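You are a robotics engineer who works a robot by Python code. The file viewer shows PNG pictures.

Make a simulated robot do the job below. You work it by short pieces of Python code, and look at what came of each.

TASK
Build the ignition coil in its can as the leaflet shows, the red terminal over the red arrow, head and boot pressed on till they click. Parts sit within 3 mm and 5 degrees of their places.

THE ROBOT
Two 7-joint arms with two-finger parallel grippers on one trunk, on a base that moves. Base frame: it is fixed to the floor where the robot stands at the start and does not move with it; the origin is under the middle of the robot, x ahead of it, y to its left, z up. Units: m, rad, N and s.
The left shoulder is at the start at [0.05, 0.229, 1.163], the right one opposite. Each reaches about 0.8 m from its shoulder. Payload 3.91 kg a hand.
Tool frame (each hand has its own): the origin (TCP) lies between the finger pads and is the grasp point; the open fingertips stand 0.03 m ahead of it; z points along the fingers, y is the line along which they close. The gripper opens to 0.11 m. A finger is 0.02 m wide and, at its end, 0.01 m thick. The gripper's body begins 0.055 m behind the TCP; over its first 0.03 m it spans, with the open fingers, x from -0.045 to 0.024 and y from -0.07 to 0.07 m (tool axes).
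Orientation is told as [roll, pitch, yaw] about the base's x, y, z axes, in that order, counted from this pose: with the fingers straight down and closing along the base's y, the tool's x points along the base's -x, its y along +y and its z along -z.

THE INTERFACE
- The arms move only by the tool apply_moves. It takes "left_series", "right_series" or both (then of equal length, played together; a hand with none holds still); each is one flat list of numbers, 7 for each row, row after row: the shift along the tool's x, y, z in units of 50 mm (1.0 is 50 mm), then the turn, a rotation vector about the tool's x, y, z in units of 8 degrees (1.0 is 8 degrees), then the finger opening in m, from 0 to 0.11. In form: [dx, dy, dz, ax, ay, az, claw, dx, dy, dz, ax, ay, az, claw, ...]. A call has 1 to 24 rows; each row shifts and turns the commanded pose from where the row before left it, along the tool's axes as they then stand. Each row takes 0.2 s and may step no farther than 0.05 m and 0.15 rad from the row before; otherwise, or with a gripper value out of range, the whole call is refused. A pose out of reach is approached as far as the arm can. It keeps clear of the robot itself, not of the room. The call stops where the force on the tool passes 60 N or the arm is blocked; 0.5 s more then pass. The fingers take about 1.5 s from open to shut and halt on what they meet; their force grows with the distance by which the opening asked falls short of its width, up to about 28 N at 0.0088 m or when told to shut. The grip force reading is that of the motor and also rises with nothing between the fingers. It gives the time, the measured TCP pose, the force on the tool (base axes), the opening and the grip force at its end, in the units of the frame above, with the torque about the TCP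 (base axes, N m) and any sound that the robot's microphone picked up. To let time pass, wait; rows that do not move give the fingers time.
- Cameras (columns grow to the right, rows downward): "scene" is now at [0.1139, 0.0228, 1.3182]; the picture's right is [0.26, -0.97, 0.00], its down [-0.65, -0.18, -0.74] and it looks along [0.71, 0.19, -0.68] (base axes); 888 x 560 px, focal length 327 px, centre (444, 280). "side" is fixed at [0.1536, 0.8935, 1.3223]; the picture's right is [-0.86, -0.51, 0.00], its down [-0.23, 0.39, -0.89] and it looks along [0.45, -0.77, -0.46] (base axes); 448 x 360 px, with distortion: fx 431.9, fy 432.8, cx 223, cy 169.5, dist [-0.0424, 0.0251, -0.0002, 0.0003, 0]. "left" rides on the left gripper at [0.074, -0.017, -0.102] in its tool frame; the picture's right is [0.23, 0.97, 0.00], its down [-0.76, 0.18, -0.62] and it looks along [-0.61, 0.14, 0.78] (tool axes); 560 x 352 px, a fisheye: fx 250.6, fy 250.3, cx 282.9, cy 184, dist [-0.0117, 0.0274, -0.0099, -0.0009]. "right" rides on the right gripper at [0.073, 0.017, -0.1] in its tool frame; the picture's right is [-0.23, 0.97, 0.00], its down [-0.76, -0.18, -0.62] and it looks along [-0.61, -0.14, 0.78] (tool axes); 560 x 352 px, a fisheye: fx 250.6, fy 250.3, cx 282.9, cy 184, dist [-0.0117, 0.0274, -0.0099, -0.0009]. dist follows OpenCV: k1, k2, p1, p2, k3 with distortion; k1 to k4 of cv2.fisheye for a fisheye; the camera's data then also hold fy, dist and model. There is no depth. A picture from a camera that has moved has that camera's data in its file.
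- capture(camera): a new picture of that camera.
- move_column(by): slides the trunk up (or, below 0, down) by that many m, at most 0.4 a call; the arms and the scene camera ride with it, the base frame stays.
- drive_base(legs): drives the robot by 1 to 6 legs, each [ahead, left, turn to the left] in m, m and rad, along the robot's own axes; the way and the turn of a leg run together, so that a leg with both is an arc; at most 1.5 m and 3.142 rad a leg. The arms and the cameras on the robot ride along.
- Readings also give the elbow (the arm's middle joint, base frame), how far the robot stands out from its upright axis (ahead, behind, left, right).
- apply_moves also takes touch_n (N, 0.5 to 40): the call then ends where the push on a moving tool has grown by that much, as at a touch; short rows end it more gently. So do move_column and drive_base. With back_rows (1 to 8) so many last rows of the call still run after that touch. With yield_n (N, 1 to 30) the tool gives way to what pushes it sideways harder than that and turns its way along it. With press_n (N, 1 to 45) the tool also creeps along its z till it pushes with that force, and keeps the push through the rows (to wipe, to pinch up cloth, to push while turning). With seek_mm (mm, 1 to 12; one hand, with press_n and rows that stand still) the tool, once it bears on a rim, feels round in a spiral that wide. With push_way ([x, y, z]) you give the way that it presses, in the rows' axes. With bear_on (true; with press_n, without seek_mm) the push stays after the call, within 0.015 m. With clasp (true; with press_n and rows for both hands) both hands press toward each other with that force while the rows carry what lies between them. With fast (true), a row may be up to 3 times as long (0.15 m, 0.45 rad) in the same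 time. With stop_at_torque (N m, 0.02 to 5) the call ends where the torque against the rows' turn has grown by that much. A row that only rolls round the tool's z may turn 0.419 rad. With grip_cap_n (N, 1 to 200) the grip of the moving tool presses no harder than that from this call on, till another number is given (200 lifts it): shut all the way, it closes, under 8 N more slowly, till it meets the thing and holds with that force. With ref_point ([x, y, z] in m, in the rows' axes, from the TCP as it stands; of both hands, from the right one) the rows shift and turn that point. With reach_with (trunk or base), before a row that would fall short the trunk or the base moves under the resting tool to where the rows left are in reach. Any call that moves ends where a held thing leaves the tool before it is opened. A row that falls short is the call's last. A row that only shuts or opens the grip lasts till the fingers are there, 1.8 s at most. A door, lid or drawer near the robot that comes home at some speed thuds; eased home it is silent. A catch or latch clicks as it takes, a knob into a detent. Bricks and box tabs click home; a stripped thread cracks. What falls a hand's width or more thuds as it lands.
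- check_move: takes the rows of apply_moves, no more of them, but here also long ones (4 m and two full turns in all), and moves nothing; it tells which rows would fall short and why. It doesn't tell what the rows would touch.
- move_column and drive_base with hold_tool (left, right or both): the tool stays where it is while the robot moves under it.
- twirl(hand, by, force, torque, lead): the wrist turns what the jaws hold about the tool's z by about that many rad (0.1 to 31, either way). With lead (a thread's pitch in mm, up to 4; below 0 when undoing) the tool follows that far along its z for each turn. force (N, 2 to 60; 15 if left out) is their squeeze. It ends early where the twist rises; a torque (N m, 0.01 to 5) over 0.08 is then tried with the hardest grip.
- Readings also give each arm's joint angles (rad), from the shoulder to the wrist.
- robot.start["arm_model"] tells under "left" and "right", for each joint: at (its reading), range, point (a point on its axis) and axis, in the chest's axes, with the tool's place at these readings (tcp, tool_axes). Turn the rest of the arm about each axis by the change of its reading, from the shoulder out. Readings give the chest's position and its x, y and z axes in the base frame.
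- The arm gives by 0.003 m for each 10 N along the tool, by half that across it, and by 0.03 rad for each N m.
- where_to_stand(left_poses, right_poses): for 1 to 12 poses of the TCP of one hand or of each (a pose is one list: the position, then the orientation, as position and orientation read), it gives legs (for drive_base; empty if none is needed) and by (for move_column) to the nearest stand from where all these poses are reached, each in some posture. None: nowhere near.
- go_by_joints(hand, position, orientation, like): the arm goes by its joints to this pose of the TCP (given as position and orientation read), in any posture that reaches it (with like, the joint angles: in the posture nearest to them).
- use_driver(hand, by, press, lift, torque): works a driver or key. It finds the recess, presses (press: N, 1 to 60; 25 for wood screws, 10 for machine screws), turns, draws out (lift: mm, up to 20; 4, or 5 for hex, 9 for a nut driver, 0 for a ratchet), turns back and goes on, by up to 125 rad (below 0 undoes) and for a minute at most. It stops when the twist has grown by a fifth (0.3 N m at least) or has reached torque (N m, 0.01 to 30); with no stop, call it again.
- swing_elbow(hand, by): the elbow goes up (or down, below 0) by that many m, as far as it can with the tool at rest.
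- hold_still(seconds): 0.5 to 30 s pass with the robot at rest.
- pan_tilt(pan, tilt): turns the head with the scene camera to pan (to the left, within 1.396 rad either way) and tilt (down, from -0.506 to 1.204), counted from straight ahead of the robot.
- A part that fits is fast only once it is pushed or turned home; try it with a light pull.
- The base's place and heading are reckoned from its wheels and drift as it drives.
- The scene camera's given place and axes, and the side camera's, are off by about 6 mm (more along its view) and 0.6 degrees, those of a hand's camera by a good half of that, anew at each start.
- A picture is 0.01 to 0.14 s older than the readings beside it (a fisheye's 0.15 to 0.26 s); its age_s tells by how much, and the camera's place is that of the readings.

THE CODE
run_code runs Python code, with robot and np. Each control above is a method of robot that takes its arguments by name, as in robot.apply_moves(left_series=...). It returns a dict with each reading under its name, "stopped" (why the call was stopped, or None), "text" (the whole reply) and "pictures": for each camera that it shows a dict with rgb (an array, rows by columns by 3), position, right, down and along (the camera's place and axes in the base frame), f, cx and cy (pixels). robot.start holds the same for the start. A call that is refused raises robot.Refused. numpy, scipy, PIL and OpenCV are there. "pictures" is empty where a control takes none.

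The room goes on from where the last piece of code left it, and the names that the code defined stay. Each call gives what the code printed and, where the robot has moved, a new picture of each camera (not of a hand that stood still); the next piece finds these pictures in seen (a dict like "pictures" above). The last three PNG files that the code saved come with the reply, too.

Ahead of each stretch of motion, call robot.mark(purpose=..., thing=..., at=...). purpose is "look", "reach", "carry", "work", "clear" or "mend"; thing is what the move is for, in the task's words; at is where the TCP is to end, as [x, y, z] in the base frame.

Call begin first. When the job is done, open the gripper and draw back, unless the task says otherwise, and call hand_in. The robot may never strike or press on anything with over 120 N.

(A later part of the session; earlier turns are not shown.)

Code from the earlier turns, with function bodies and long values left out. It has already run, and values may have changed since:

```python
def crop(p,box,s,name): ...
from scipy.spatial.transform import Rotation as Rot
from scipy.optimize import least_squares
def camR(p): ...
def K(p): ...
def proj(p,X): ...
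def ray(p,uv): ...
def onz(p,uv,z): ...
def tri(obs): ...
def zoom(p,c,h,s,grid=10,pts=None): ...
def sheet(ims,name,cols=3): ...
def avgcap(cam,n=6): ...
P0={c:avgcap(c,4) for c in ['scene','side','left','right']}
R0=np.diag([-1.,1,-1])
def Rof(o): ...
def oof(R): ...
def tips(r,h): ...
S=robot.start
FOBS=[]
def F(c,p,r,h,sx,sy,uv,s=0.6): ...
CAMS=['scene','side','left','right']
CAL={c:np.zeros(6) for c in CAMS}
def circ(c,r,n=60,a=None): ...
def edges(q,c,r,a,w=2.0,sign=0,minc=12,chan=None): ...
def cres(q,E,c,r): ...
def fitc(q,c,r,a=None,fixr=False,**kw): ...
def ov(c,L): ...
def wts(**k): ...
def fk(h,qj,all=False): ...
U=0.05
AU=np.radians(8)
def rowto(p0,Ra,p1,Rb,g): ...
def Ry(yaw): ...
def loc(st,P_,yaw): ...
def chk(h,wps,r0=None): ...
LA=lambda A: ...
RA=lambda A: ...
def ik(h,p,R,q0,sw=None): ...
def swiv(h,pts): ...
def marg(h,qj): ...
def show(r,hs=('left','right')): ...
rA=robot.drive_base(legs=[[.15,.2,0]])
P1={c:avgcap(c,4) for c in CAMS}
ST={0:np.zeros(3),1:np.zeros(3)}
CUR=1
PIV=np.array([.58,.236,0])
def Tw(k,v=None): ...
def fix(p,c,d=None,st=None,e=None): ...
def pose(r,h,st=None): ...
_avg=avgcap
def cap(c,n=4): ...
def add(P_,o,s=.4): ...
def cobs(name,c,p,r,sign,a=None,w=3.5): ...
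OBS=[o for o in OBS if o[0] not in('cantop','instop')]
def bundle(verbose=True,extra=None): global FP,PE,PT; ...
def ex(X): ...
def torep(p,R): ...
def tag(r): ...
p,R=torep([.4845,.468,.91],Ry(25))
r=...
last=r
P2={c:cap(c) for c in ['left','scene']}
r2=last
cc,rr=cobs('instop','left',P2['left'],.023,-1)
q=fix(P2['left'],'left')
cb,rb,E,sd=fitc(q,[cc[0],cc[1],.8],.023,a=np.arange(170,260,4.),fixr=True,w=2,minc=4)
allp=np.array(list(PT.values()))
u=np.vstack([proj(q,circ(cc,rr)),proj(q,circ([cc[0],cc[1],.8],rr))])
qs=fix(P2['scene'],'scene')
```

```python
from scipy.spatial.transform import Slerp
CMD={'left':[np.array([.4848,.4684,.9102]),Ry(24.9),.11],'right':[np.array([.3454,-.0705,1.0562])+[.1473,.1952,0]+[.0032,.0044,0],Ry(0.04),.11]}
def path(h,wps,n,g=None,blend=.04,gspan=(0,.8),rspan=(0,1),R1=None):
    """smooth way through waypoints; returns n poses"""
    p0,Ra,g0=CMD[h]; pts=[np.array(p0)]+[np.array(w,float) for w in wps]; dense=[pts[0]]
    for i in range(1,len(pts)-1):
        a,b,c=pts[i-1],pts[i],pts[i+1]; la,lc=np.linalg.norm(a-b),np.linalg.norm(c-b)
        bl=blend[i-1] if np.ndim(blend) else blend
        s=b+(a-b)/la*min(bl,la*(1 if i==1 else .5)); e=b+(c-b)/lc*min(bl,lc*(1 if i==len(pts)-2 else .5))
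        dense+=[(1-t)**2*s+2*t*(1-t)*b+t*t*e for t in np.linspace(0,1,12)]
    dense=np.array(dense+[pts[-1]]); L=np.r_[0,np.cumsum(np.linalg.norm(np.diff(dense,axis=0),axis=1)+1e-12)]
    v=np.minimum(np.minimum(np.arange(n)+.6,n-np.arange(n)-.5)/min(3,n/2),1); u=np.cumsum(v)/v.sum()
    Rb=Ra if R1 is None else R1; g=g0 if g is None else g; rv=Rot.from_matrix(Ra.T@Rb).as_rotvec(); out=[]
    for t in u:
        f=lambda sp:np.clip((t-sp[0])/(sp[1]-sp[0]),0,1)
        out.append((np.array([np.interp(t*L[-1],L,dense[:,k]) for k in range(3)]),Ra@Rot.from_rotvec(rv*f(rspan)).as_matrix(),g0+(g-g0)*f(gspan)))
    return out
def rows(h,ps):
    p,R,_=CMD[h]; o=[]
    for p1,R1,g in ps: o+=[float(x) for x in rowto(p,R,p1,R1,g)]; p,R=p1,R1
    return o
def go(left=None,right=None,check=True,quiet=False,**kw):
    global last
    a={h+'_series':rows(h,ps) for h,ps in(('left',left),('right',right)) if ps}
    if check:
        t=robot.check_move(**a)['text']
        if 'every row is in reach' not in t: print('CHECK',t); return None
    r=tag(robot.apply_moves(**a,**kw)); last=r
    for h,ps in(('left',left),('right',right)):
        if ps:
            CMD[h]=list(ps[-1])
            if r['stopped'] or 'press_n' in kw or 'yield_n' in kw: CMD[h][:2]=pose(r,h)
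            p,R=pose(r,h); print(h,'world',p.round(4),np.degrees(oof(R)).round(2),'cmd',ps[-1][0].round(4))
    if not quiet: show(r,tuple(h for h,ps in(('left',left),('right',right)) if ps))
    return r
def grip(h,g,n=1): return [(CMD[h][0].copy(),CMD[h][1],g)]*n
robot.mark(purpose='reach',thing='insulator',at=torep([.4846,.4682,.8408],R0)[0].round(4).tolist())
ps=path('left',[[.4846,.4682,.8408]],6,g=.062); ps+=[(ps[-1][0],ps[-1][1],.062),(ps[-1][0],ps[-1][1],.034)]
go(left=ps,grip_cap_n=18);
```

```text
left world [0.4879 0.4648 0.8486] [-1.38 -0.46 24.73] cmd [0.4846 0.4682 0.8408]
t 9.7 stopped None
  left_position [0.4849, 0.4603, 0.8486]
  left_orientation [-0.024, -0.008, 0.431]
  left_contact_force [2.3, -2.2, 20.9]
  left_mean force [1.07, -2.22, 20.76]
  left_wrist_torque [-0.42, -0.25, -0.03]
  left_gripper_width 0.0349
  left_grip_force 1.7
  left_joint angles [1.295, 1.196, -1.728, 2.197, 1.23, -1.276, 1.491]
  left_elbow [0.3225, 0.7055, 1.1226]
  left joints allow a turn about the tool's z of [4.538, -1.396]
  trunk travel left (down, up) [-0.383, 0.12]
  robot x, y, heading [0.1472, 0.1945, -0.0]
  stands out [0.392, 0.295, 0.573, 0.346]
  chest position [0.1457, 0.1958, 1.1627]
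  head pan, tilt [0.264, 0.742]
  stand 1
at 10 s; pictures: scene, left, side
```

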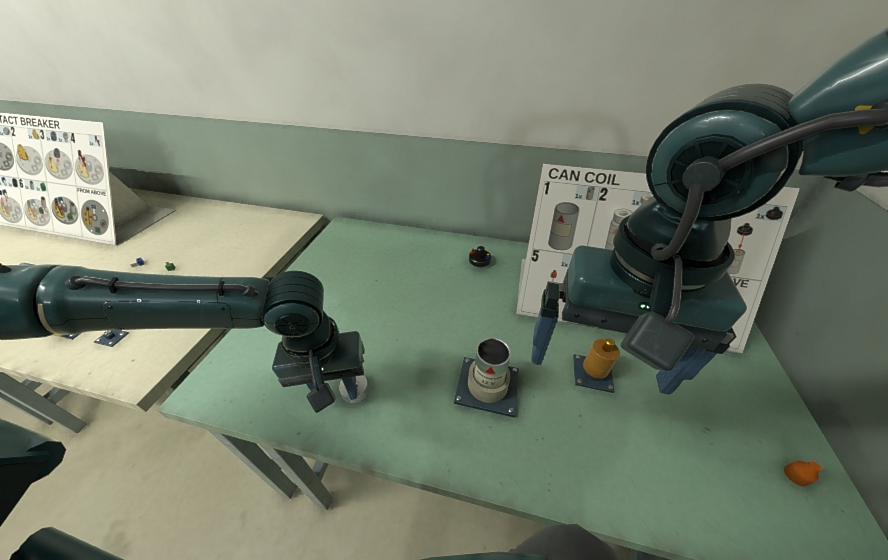

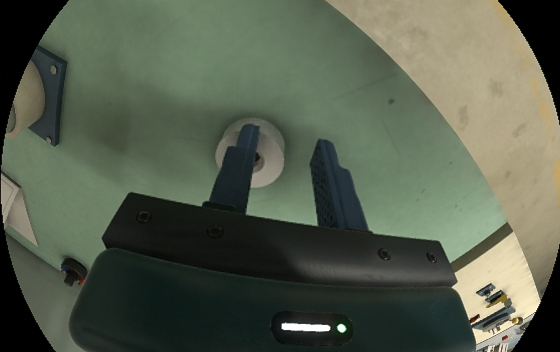

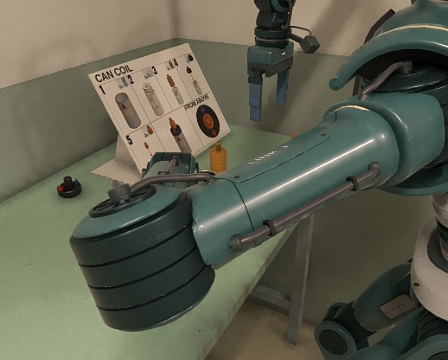

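```python
print(last['text'])
for p_,R_,g_ in ps: print(p_.round(4),np.degrees(oof(R_)).round(2),round(g_,4))
print(U,AU)
P3={c:cap(c) for c in ['left','scene']}
q=fix(P3['left'],'left')
c0=onz(q,(250,156),.8189); print(c0)
cc,rr,E,sd=fitc(q,c0,.0228,a=np.r_[np.arange(60,170,4.),np.arange(240,330,4.)],sign=-1,w=3); print(cc,rr,sd)
sheet([zoom(q,(280,160),80,5,10,proj(q,circ(cc,rr))),zoom(P3['scene'],(340,380),40,10,10)],'a.png',2)
```

```text
time: 9.7
left_position: [0.4849, 0.4603, 0.8486]
left_orientation: [-0.024, -0.008, 0.431]
left_contact_force: [2.3, -2.2, 20.9]
left_mean force: [1.07, -2.22, 20.76]
left_wrist_torque: [-0.42, -0.25, -0.03]
left_gripper_width: 0.0349
left_grip_force: 1.7
left_joint angles: [1.295, 1.196, -1.728, 2.197, 1.23, -1.276, 1.491]
left_elbow: [0.3225, 0.7055, 1.1226]
right_position: [0.4923, 0.1253, 1.0565]
right_orientation: [0.001, -0.003, 0.001]
right_contact_force: [-0.2, -0.3, 0.6]
right_mean force: [-0.04, 0.06, -0.09]
right_wrist_torque: [-0.04, 0.0, -0.01]
right_gripper_width: 0.11
right_grip_force: 0.0
right_joint angles: [2.615, 0.204, -2.391, 2.073, -0.648, 0.895, -2.075]
right_elbow: [0.3659, -0.0837, 1.419]
left joints allow a turn about the tool's z of: [4.538, -1.396]
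trunk travel left (down, up): [-0.383, 0.12]
robot x, y, heading: [0.1472, 0.1945, -0.0]
stands out: [0.392, 0.295, 0.573, 0.346]
chest position: [0.1457, 0.1958, 1.1627]
chest axes: [[1.0, 0.0003, 0.001], [-0.0003, 1.0, 0.001], [-0.001, -0.001, 1.0]]
head pan, tilt: [0.264, 0.742]
[0.4848 0.4684 0.9057] [ 0.   0.  24.9] 0.1061
[0.4848 0.4684 0.8938] [ 0.   0.  24.9] 0.0958
[0.4847 0.4683 0.8744] [ 0.   0.  24.9] 0.079
[0.4846 0.4682 0.8557] [ 0.   0.  24.9] 0.0629
[0.4846 0.4682 0.8445] [ 0.   0.  24.9] 0.062
[0.4846 0.4682 0.8408] [ 0.   0.  24.9] 0.062
[0.4846 0.4682 0.8408] [ 0.   0.  24.9] 0.062
[0.4846 0.4682 0.8408] [ 0.   0.  24.9] 0.034
0.05 0.13962634015954636
[0.5083664  0.45151074 0.8189    ]
[0.51173981 0.45273951 0.8189    ] 0.023075796973215757 0.5422792690531053
at 10 s; pictures: a.png
```

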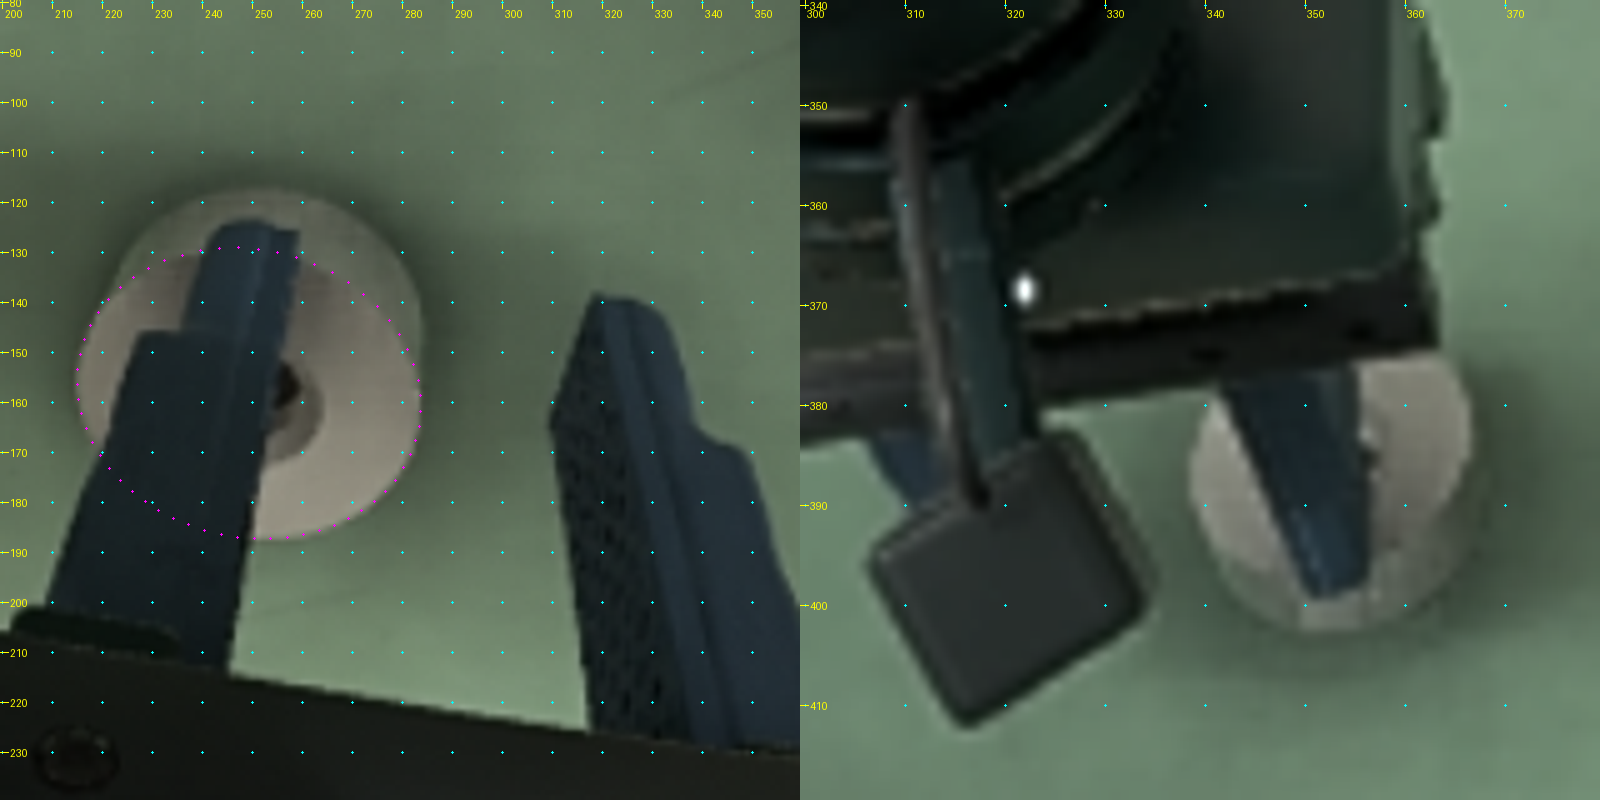

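```python
tg=[.5115,.4532,.872]
robot.mark(purpose='mend',thing='insulator',at=torep(tg,R0)[0].round(4).tolist())
p0=CMD['left'][0]
go(left=path('left',[[p0[0],p0[1],.870],tg],8,g=.07,blend=.012,gspan=(.3,.95)));
P4={c:cap(c) for c in ['left','scene']}
q=fix(P4['left'],'left')
cc,rr,E,sd=fitc(q,cc,.0228,sign=-1,w=6); print(cc,rr,sd)
cc,rr,E,sd=fitc(q,cc,.0228,sign=-1,w=1.5); print(cc,rr,sd)
sheet([zoom(q,(285,140),100,4,10,proj(q,circ(cc,rr)))],'a.png',2)
```

```text
left world [0.5126 0.4532 0.8705] [ 0.11 -0.11 24.96] cmd [0.5115 0.4532 0.872 ]
t 11.6 stopped None
  left_position [0.5096, 0.4487, 0.8705]
  left_orientation [0.002, -0.002, 0.435]
  left_contact_force [0.3, -0.3, -0.5]
  left_wrist_torque [0.01, -0.02, -0.04]
  left_gripper_width 0.0701
  left_grip_force 0.0
  left_joint angles [1.388, 1.112, -1.721, 2.138, 1.326, -1.354, 1.494]
  left_elbow [0.3511, 0.695, 1.1337]
  left joints allow a turn about the tool's z of [4.538, -1.396]
  trunk travel left (down, up) [-0.383, 0.12]
  robot x, y, heading [0.1471, 0.1945, -0.0]
  stands out [0.409, 0.295, 0.561, 0.345]
  chest position [0.147, 0.1956, 1.1633]
  head pan, tilt [0.264, 0.742]
  stand 1
[0.50991588 0.45734976 0.8189    ] 0.023004824517957843 0.14848952817639557
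[0.50991673 0.45734902 0.8189    ] 0.02300447273679234 0.15235835557625624
at 12 s; pictures: scene, left, side, a.png
```

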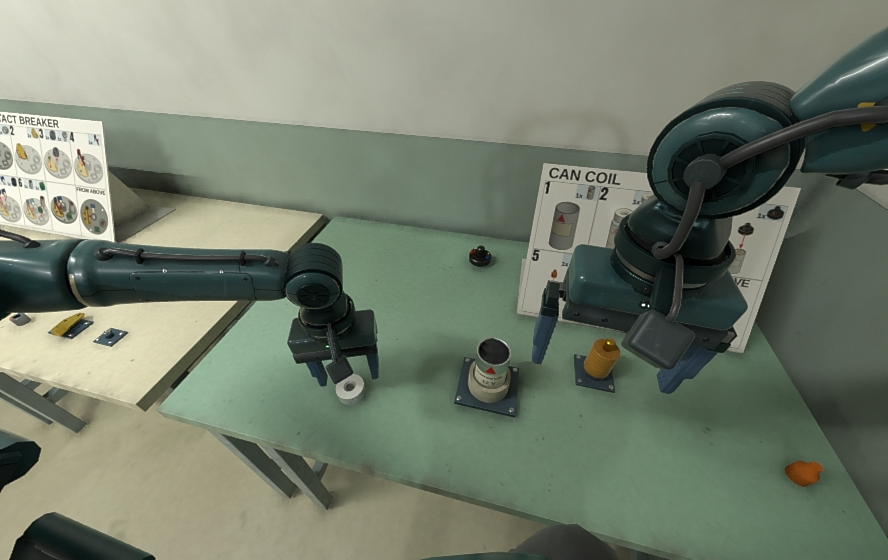

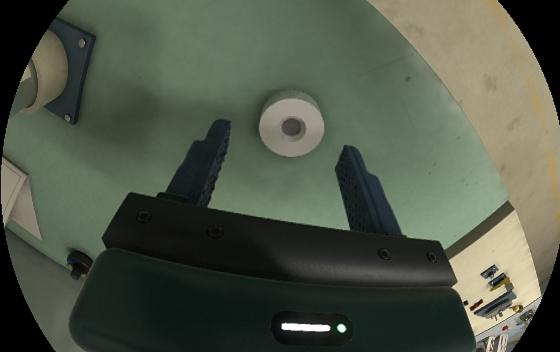

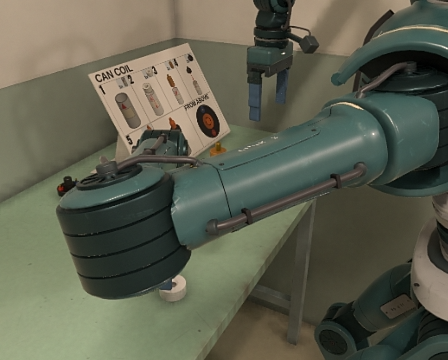

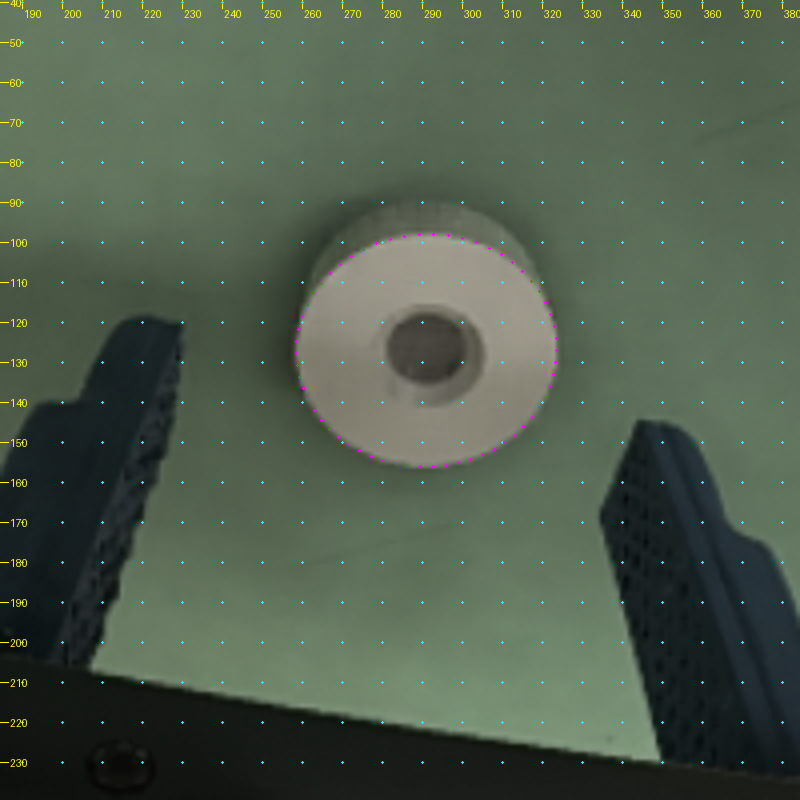

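```python
r4=last
ms=[]
for p_,r_ in [(P0['left'],S),(P1['left'],rA),(P2['left'],r2),(P4['left'],r4)]:
    t=np.array(r_['left_position']);R=Rof(r_['left_orientation']); ms.append(R.T@(p_['position']-t)); print(ms[-1].round(4))
tg=[.5097,.4572,.8412]
robot.mark(purpose='mend',thing='insulator',at=torep(tg,R0)[0].round(4).tolist())
go(left=path('left',[[tg[0],tg[1],.858],tg],5,g=.062,blend=.008),touch_n=5);
P5={c:cap(c) for c in ['left','side']}
q=fix(P5['left'],'left')
cc,rr,E,sd=fitc(q,cc,.0228,sign=-1,w=3); print(cc,rr,sd)
sheet([zoom(q,(285,140),80,5,10,proj(q,circ(cc,rr))),zoom(P5['side'],(172,288),25,16,5)],'a.png',2)
```

```text
[ 0.0739 -0.0182 -0.1006]
[ 0.073  -0.0176 -0.1021]
[ 0.0742 -0.0182 -0.0992]
[ 0.0736 -0.0177 -0.1031]
left world [0.5105 0.4586 0.8415] [ 0.11 -0.11 24.84] cmd [0.5097 0.4572 0.8412]
t 13.5 stopped None
  left_position [0.5075, 0.4541, 0.8415]
  left_orientation [0.002, -0.002, 0.433]
  left_contact_force [0.1, 0.4, 0.0]
  left_wrist_torque [0.0, 0.0, 0.04]
  left_gripper_width 0.063
  left_grip_force 0.0
  left_joint angles [1.319, 1.105, -1.749, 2.103, 1.258, -1.288, 1.487]
  left_elbow [0.3489, 0.6922, 1.1198]
  left joints allow a turn about the tool's z of [4.538, -1.571]
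  trunk travel left (down, up) [-0.383, 0.12]
  robot x, y, heading [0.1471, 0.1945, -0.0]
  stands out [0.407, 0.295, 0.561, 0.345]
  chest position [0.1469, 0.1956, 1.1633]
  head pan, tilt [0.264, 0.742]
  stand 1
[0.50654646 0.45703907 0.8189    ] 0.022772914967902784 0.2030613427545243
at 13 s; pictures: scene, left, side, a.png
```

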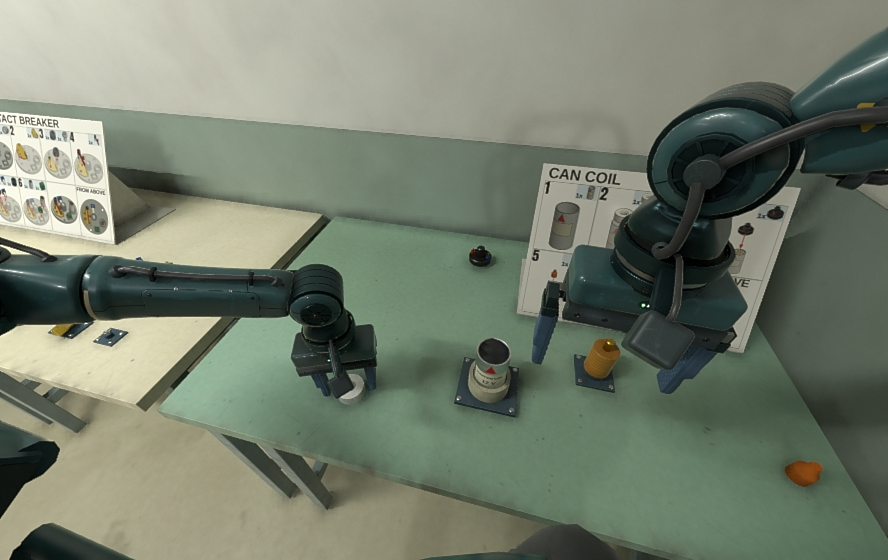

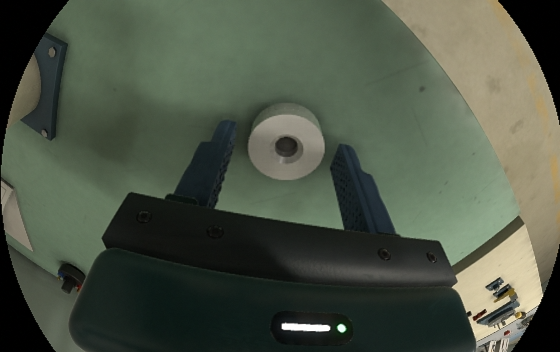

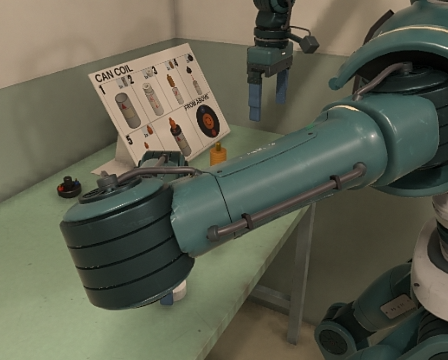

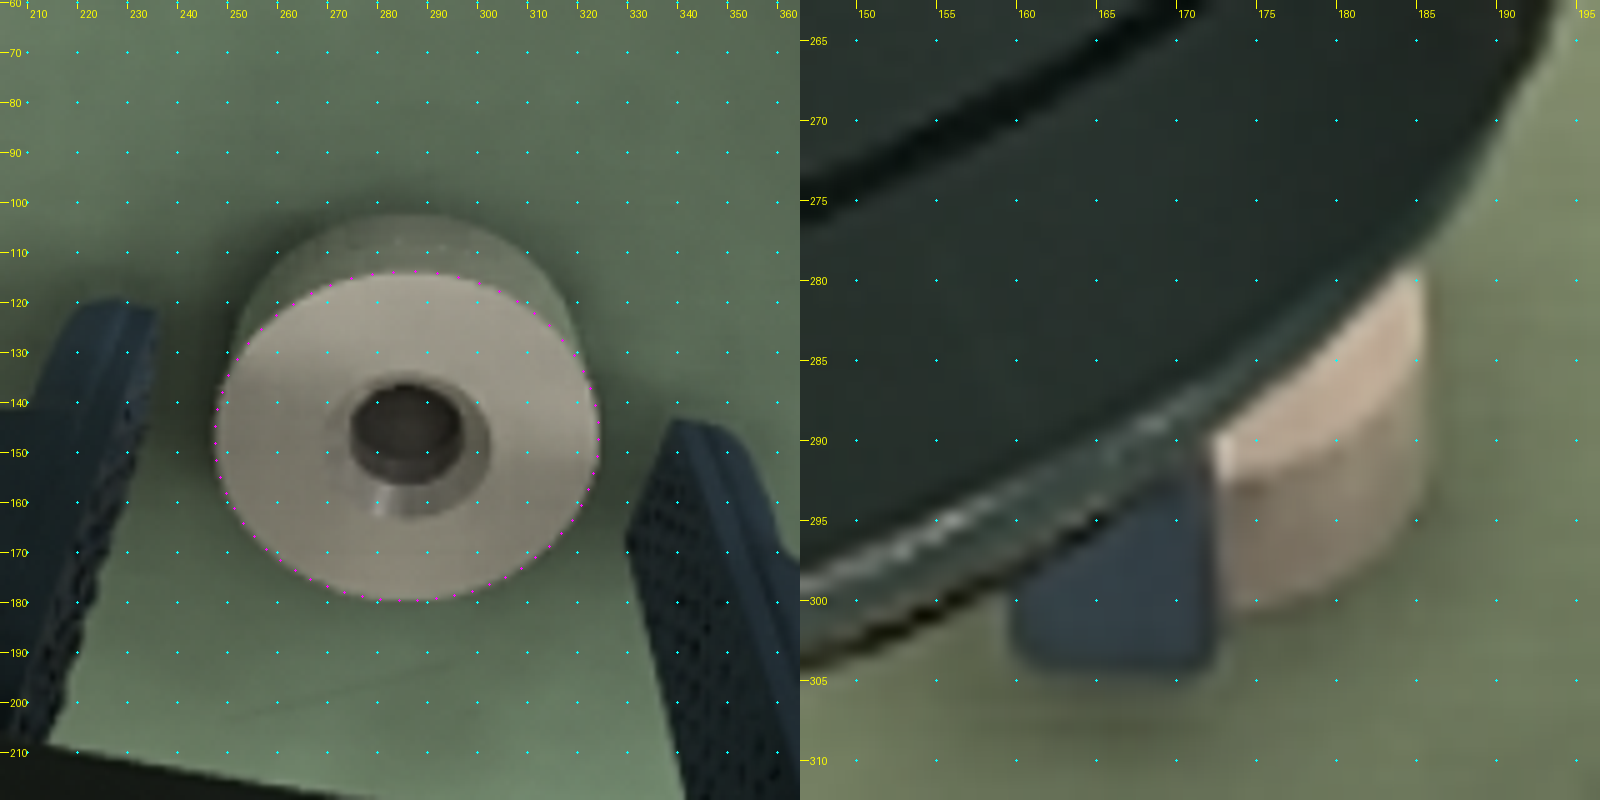

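```python
r5=last
def nominal(h,L):
    ps_=[];Rs=[]
    for p_,r_ in L:
        t=np.array(r_[h+'_position']);R=Rof(r_[h+'_orientation']); ps_.append(R.T@(p_['position']-t)); Rs.append(camR(p_)@R)
    return np.mean(ps_,0),Rot.from_matrix(np.array(Rs)).mean().as_matrix()
NM={'left':nominal('left',[(P0['left'],S),(P1['left'],rA),(P2['left'],r2),(P4['left'],r4),(P5['left'],r5)]),'right':nominal('right',[(P0['right'],S),(P1['right'],rA)])}
print(NM)
NM['left']=(np.array([.0738,-.0173,-.1017]),NM['left'][1]); NM['right']=(np.array([.073,.017,-.100]),NM['right'][1])
def tcam(h,d):
    p=dict(P0[h]); p['position']=NM[h][0]; p['right'],p['down'],p['along']=NM[h][1]; return fix(p,'side',d)
FC={'left':[(.11,1,1,(370.8,151.2)),(.11,-1,1,(360.2,173.3)),(.11,1,-1,(198.7,114.5)),(.11,-1,-1,(197.2,142.5)),
(.0701,1,1,(344,144.2)),(.0701,-1,1,(334.2,168.6)),(.0701,1,-1,(230.6,120)),(.063,1,1,(339,143.1)),(.063,-1,1,(329.4,167.8)),(.063,1,-1,(236.4,121)),(.0349,1,1,(318,138)),(.0349,-1,1,(309,164)),(.0349,1,-1,(259.6,125.6))],
'right':[(.11,1,1,(368.5,122)),(.11,-1,1,(369.7,149)),(.11,1,-1,(199,157)),(.11,-1,-1,(209.8,179.4))]}
TD={}
def calhand(h):
    def f(d):
        q=tcam(h,d); e=[proj(q,[sx*.0097,sy*(w/2+.0003),.0302])[0]-uv for w,sx,sy,uv in FC[h]]
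        return np.r_[np.ravel(e)/.5,(d-CAL[h])/[.002,.002,.002,.002,.002,.003]]
    s=least_squares(f,CAL[h],x_scale=.001); TD[h]=s.x; print(h,(s.x*1000).round(1),(s.fun[:-6]*.5).round(1))
calhand('left');calhand('right')
def hcam(h,pic,p=None,R=None):
    if p is None: p,R=CMD[h][:2]
    t=tcam(h,TD[h]); q=dict(pic); q['position']=p+R@t['position']; q['right'],q['down'],q['along']=camR(t)@R.T; return q
for pic,p_ in [(P2['left'],[.4848,.4684,.9102]),(P4['left'],[.5115,.4532,.872]),(P5['left'],tg)]:
    q=hcam('left',pic,np.array(p_),Ry(24.9)); c0=[.4845,.468,.8189] if pic is P2['left'] else [.508,.457,.8189]
    c1,rr,E,sd=fitc(q,c0,.0228,sign=-1,w=5); print(c1.round(4),round(rr,5),sd)
q=fix(P4['scene'],'scene'); print(fitc(q,[.508,.457,.8189],.0228,a=np.arange(130,360,5.),sign=-1,w=2.5)[:2])
```

```text
{'left': (array([ 0.07419194, -0.01795109, -0.10101243]), array([[ 2.26566553e-01,  9.73995607e-01, -3.92405409e-04],
       [-7.61808810e-01,  1.76957537e-01, -6.23163997e-01],
       [-6.06889556e-01,  1.41487057e-01,  7.82091094e-01]])), 'right': (array([ 0.07283368,  0.01652294, -0.09987288]), array([[-2.26641558e-01,  9.73978096e-01, -5.23049027e-04],
       [-7.61717607e-01, -1.77583845e-01, -6.23097316e-01],
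       [-6.06976022e-01, -1.40821331e-01,  7.82144144e-01]]))}
left [-0.8  0.6 -2.6 -2.7 -4.  -2.8] [ 0.9 -0.1  0.1  1.   0.   0.3 -0.1 -0.1  0.1 -0.1 -0.4  0.   0.2  0.2
 -0.1 -0.3 -0.5 -0.2  0.3  0.2 -0.5 -0.2 -0.4 -0.6  0.4 -0. ]
right [-0.1 -2.2 -8.5 -1.  -2.3 -0.8] [-0.1  0.3  0.1 -0.1 -0.1 -0.2  0.1 -0.1]
[0.4852 0.4685 0.8189] 0.02273 0.1396851891204419
[0.5089 0.4563 0.8189] 0.02267 0.14626885365723785
[0.5082 0.4563 0.8189] 0.02256 0.6590318712834193
(array([0.50796183, 0.45682057, 0.8189    ]), np.float64(0.022989702437815895))
at 13 s; pictures: none, as the robot has not moved
```

```python
tg=np.array([.5085,.4564,.8410])
robot.mark(purpose='reach',thing='insulator',at=torep(tg,R0)[0].round(4).tolist())
R=CMD['left'][1]
go(left=[(tg,R,.054),(tg,R,0.0)]);
P6={c:cap(c) for c in ['left']}
q=hcam('left',P6['left'])
cc,rr,E,sd=fitc(q,[.5084,.4563,.8189],.0228,sign=-1,w=3); print(cc,rr,sd)
sheet([zoom(q,(285,140),80,5,10,proj(q,circ(cc,rr)))],'a.png',2)
```

```text
left world [0.5098 0.4562 0.8416] [ 0.11  0.   24.84] cmd [0.5085 0.4564 0.841 ]
t 14.6 stopped None
  left_position [0.5068, 0.4517, 0.8416]
  left_orientation [0.002, 0.0, 0.433]
  left_contact_force [0.0, -0.7, 1.3]
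  left_wrist_torque [0.01, 0.06, 0.03]
  left_gripper_width 0.0439
  left_grip_force 14.9
  left_joint angles [1.318, 1.103, -1.749, 2.108, 1.257, -1.292, 1.494]
  left_elbow [0.3489, 0.6922, 1.1198]
  left joints allow a turn about the tool's z of [4.538, -1.571]
  trunk travel left (down, up) [-0.383, 0.12]
  robot x, y, heading [0.1471, 0.1945, -0.0]
  stands out [0.405, 0.295, 0.561, 0.345]
  chest position [0.1469, 0.1955, 1.1633]
  head pan, tilt [0.264, 0.742]
  stand 1
[0.5090795  0.45669238 0.8189    ] 0.02263312936529588 0.4018834636826898
at 15 s; pictures: scene, left, side, a.png
```

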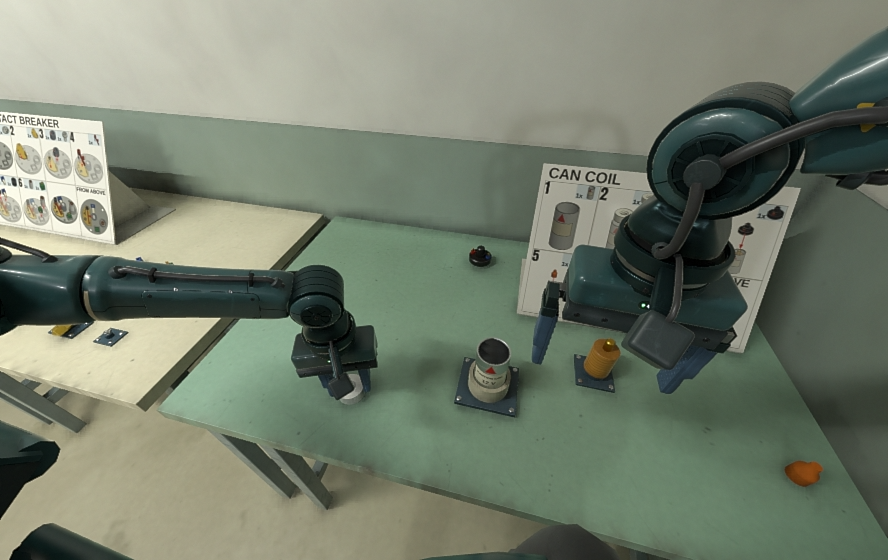

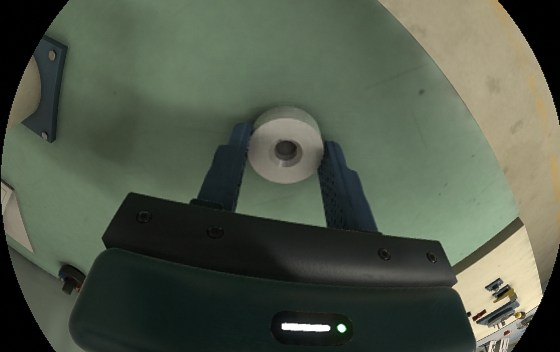

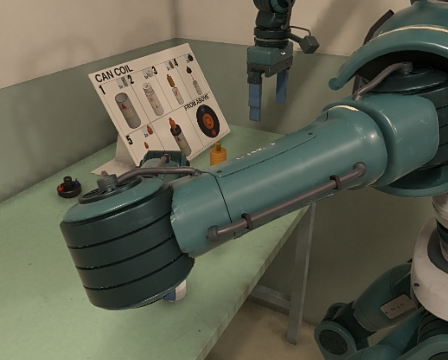

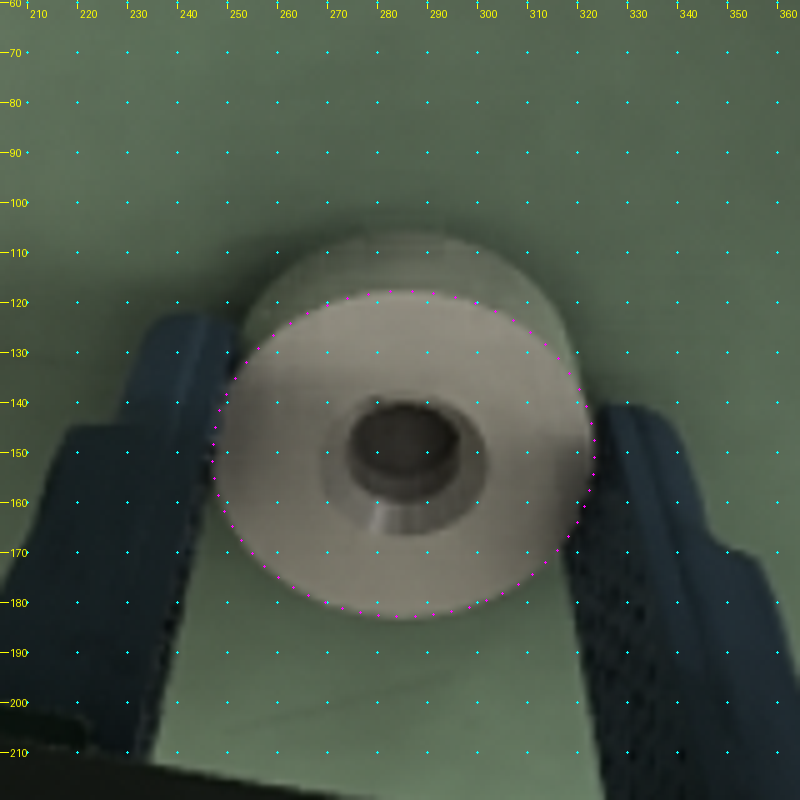

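```python
tg=[.5812,.2361,.972]
robot.mark(purpose='carry',thing='insulator',at=torep(tg,R0)[0].round(4).tolist())
p0=CMD['left'][0]
go(left=path('left',[[p0[0]+.005,p0[1]-.015,.982],tg],15,blend=.10),right=path('right',[[.64,.01,.99]],15,g=.036));
r7=last
P7={c:cap(c) for c in CAMS}
q=hcam('left',P7['left']); t=CMD['left'][0]
ci,ri,E,sd=fitc(q,t+[0,0,-.0221],.0228,sign=-1,w=3); print(ci,ri,sd)
u=np.vstack([proj(q,circ(ci,ri)),proj(q,circ(PT['cantop'],.0235))])
sheet([zoom(q,(285,125),80,5,10,u),zoom(P7['side'],(205,170),40,10,10),zoom(P7['scene'],(495,345),40,10,10),zoom(P7['right'],(310,110),80,5,10)],'a.png',2)
```

```text
left world [0.5806 0.2362 0.9707] [ 0.17  0.   24.84] cmd [0.5812 0.2361 0.972 ]
right world [0.6404 0.0104 0.9888] [-0.    0.06  0.2 ] cmd [0.64 0.01 0.99]
t 17.9 stopped None
  left_position [0.5775, 0.2317, 0.9707]
  left_orientation [0.003, 0.0, 0.433]
  left_contact_force [-0.2, -0.1, -0.1]
  left_wrist_torque [0.03, 0.0, 0.0]
  left_gripper_width 0.0438
  left_grip_force 14.8
  left_joint angles [1.573, 0.374, -1.576, 1.726, 1.571, -1.567, 1.785]
  left_elbow [0.4944, 0.5209, 1.1629]
  right_position [0.6372, 0.0058, 0.9888]
  right_orientation [0.0, 0.001, 0.003]
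  right_contact_force [-0.4, -0.5, -0.1]
  right_wrist_torque [0.01, 0.01, 0.01]
  right_gripper_width 0.0361
  right_grip_force 0.2
  right_joint angles [2.037, 0.618, -2.176, 1.66, -1.203, 1.241, -2.281]
  right_elbow [0.4388, -0.1997, 1.2689]
  left joints allow a turn about the tool's z of [4.712, -1.222]
  right joints allow a turn about the tool's z of [5.411, -0.698]
  trunk travel left (down, up) [-0.383, 0.12]
  robot x, y, heading [0.1471, 0.1945, -0.0]
  stands out [0.538, 0.295, 0.376, 0.469]
  chest position [0.147, 0.1955, 1.1631]
  head pan, tilt [0.264, 0.742]
  stand 1
[0.58160781 0.23637299 0.9499    ] 0.022573059643950164 0.7046223987419229
at 18 s; pictures: scene, right, left, side, a.png
```

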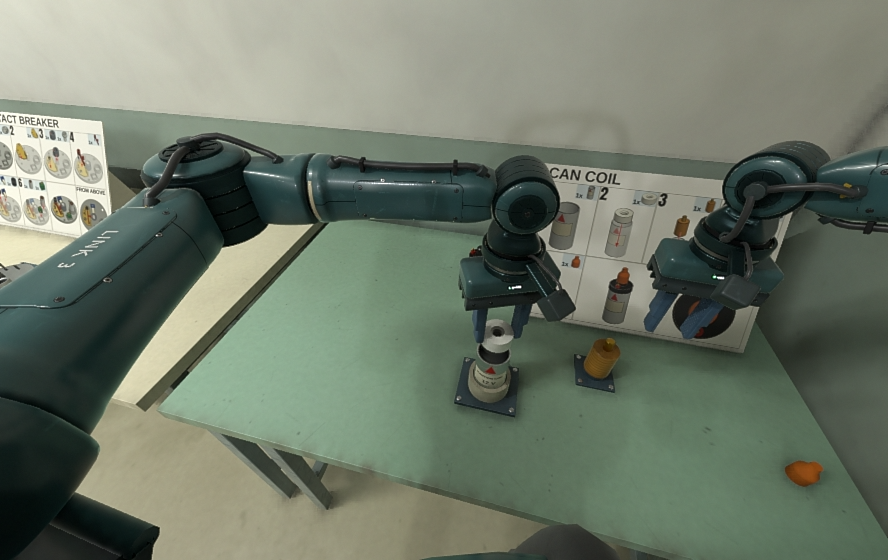

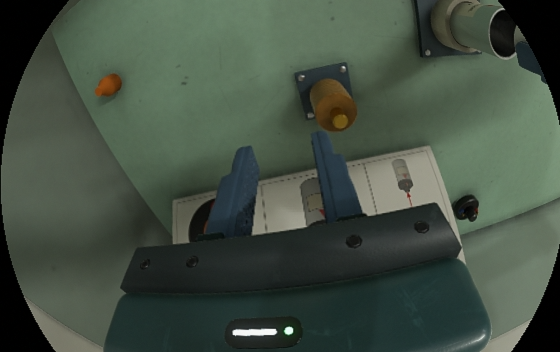

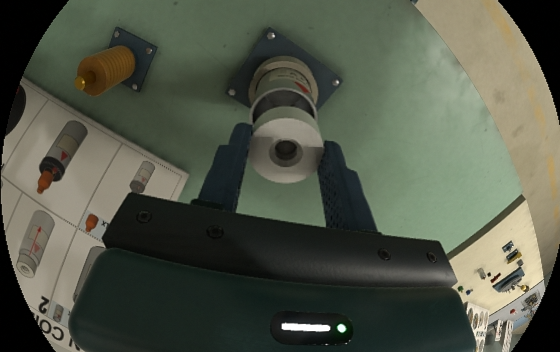

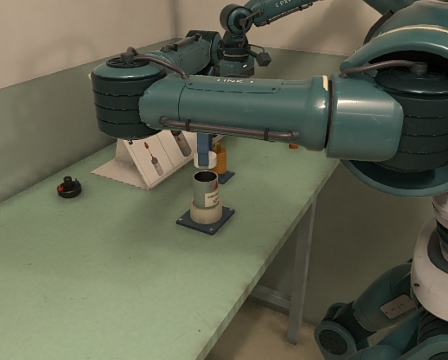

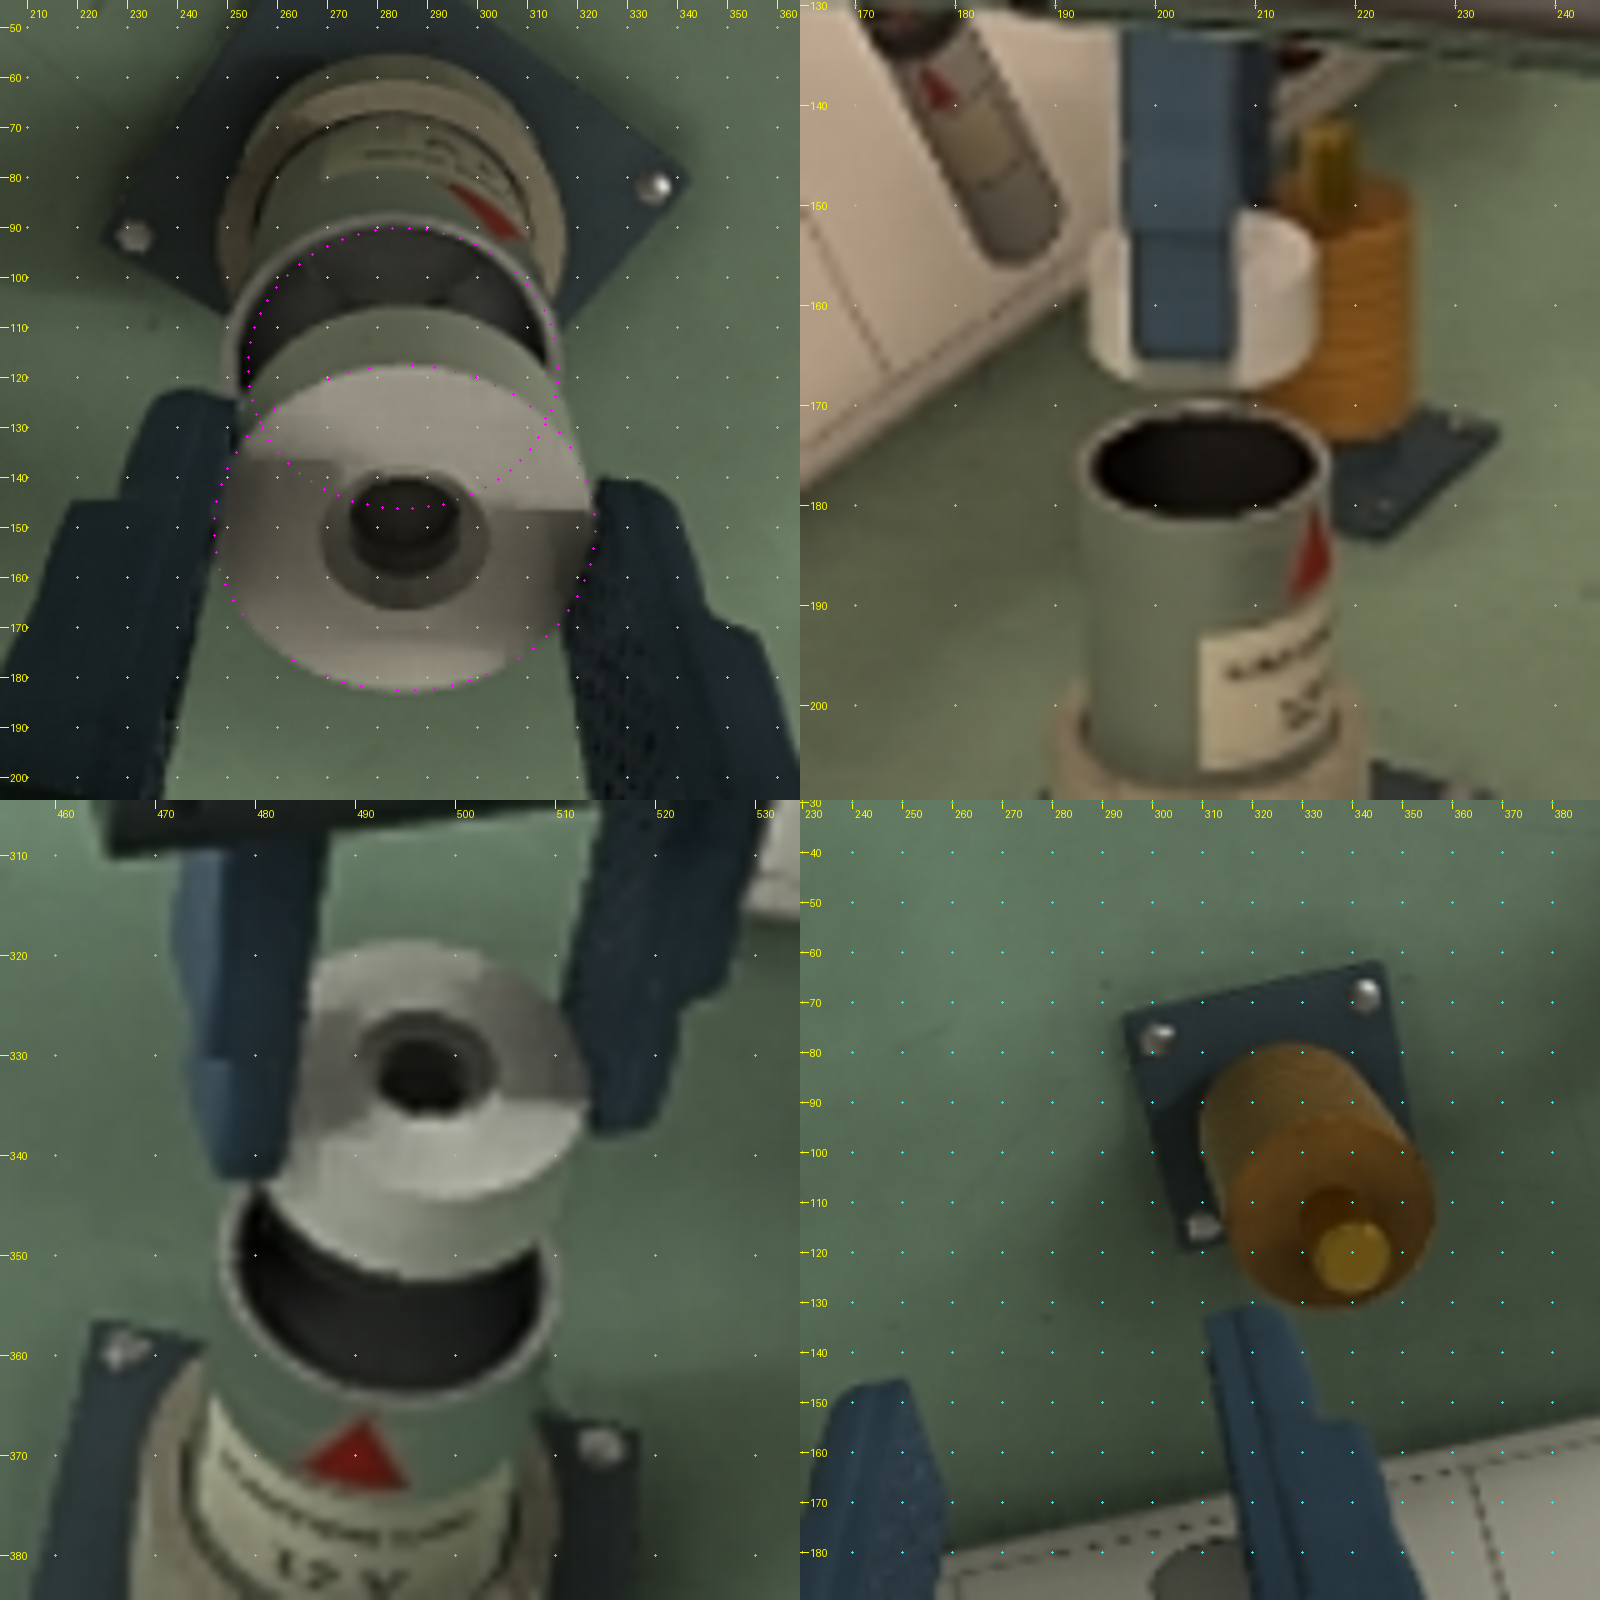

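```python
q=hcam('left',P7['left'])
c1,r1,E,sd=fitc(q,PT['cantop'],.0235,a=np.arange(125,305,4.),sign=1,w=3); print('can hand',c1.round(4),r1,len(E),sd)
c2,r2_,E,sd=fitc(q,t+[0,0,-.041],.0227,a=np.arange(160,280,4.),sign=-1,w=2,fixr=True); print('insbot hand',c2.round(4),r2_,len(E),sd)
c2,r2_,E,sd=fitc(q,t+[0,0,-.0221],.01,sign=1,w=2,minc=5); print('inshole hand',c2.round(4),r2_,len(E),sd)
qs=fix(P7['scene'],'scene'); qd=fix(P7['side'],'side')
c3,r3,E,sd=fitc(qs,PT['cantop'],.0232,a=np.arange(90,270,4.),sign=1,w=1.5,fixr=True); print('can scene',c3.round(4),r3,len(E),sd)
c3,r3,E,sd=fitc(qd,PT['cantop'],.0232,sign=1,w=1.5); print('can side',c3.round(4),r3,len(E),sd)
for dz in(0,-.001):
    c4,r4_,E,sd=fitc(qs,t+[0,0,-.041+dz],.023,a=np.arange(115,230,4.),sign=-1,w=2,fixr=True); print('insbot scene',c4.round(4),len(E),sd)
    c4,r4_,E,sd=fitc(qs,t+[0,0,-.0221+dz],.01,sign=1,w=1.5,minc=5); print('inshole scene',c4.round(4),r4_,len(E),sd)
    c4,r4_,E,sd=fitc(qd,t+[0,0,-.041+dz],.023,a=np.arange(33,214,4.),sign=-1,w=1.5,fixr=True); print('insbot side',c4.round(4),len(E),sd)
```

```text
can hand [0.5823 0.2349 0.9015] 0.023505635955455233 43 0.13992723449399647
insbot hand [0.5819 0.2364 0.931 ] 0.022700001251949438 30 0.16595733716667674
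inshole hand [0.5817 0.2365 0.9499] 0.009978196715515048 57 0.5792394455509974
can scene [0.5819 0.2365 0.9015] 0.023200001095262796 45 0.09561765039826996
can side [0.5812 0.2368 0.9015] 0.022837994543775796 60 0.13947512726466937
insbot scene [0.5809 0.2364 0.931 ] 27 0.11763775076570128
inshole scene [0.5815 0.2362 0.9499] 0.009640113676273637 56 0.26286355002549594
insbot side [0.5808 0.2373 0.931 ] 45 0.20953217819258665
insbot scene [0.5816 0.2364 0.93  ] 27 0.12778748302538262
inshole scene [0.5824 0.2362 0.9489] 0.009665127895122244 56 0.26137072345351436
insbot side [0.5818 0.2358 0.93  ] 44 0.20725925215477495
at 18 s; pictures: none, as the robot has not moved
```

```python
print(P7['left']['age_s'],P7['left']['sd'])
rr_=robot.capture(camera='left'); print(rr_['text'],rr_['pictures']['left']['age_s'])
P8={c:cap(c) for c in CAMS}
q=hcam('left',P8['left'])
c1,r1,E,sd=fitc(q,PT['cantop'],.0235,a=np.arange(125,305,4.),sign=1,w=3); print('can hand',c1.round(4),r1,len(E),sd)
c1,r1,E,sd=fitc(q,c1,.026,a=np.r_[np.arange(125,170,4.),np.arange(260,305,4.)],sign=-1,w=1.5); print('can outer hand',c1.round(4),r1,len(E),sd)
qs=fix(P8['scene'],'scene'); qd=fix(P8['side'],'side')
c3,r3,E,sd=fitc(qs,PT['cantop'],.0232,a=np.arange(90,270,4.),sign=1,w=1.5,fixr=True); print('can scene',c3.round(4),r3,len(E),sd)
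c4,r4_,E,sd=fitc(qs,t+[0,0,-.0415],.023,a=np.arange(115,230,4.),sign=-1,w=2,fixr=True); print('insbot scene',c4.round(4),len(E),sd)
c4,r4_,E,sd=fitc(qd,t+[0,0,-.0415],.023,a=np.arange(33,214,4.),sign=-1,w=1.5,fixr=True); print('insbot side',c4.round(4),len(E),sd)
```

```text
0.158 4.624094597418678
taken 0.158
can hand [0.5822 0.2348 0.9015] 0.023484497020453333 43 0.13652626983768934
can outer hand [0.583  0.2352 0.9015] 0.02600225466402167 24 0.13570998576968296
can scene [0.5819 0.2365 0.9015] 0.02320000113321087 45 0.10109470363606893
insbot scene [0.5813 0.2364 0.9305] 27 0.11763773677302092
insbot side [0.5813 0.2365 0.9305] 45 0.20781668396470038
at 18 s; pictures: none, as the robot has not moved
```

```python
r8=tag(robot.hold_still(seconds=.5)); print(r8['time'],pose(r8,'left')[0],r8['left_contact_force'])
P8={c:cap(c) for c in CAMS}
q=hcam('left',P8['left'])
c1,r1,E,sd=fitc(q,PT['cantop'],.0235,a=np.arange(125,305,4.),sign=1,w=3); print('can hand',c1.round(4),r1,len(E),sd)
qs=fix(P8['scene'],'scene'); qd=fix(P8['side'],'side')
c3,r3,E,sd=fitc(qs,PT['cantop'],.0232,a=np.arange(90,270,4.),sign=1,w=1.5,fixr=True); print('can scene',c3.round(4),r3,len(E),sd)
c4,r4_,E,sd=fitc(qs,t+[0,0,-.0415],.023,a=np.arange(115,230,4.),sign=-1,w=2,fixr=True); print('insbot scene',c4.round(4),len(E),sd)
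c4,r4_,E,sd=fitc(qd,t+[0,0,-.0415],.023,a=np.arange(33,214,4.),sign=-1,w=1.5,fixr=True); print('insbot side',c4.round(4),len(E),sd)
```

```text
18.4 [0.58080293 0.23651849 0.9711    ] [-0.1, -0.4, -0.6]
can hand [0.5819 0.2365 0.9015] 0.023643424970111526 45 0.2992780161199183
can scene [0.582  0.2365 0.9015] 0.023200002026042516 45 0.11152450105751804
insbot scene [0.5822 0.2363 0.9305] 27 0.19443227585641756
insbot side [0.5818 0.2357 0.9305] 46 0.18945627907485554
at 18 s; pictures: scene, side
```

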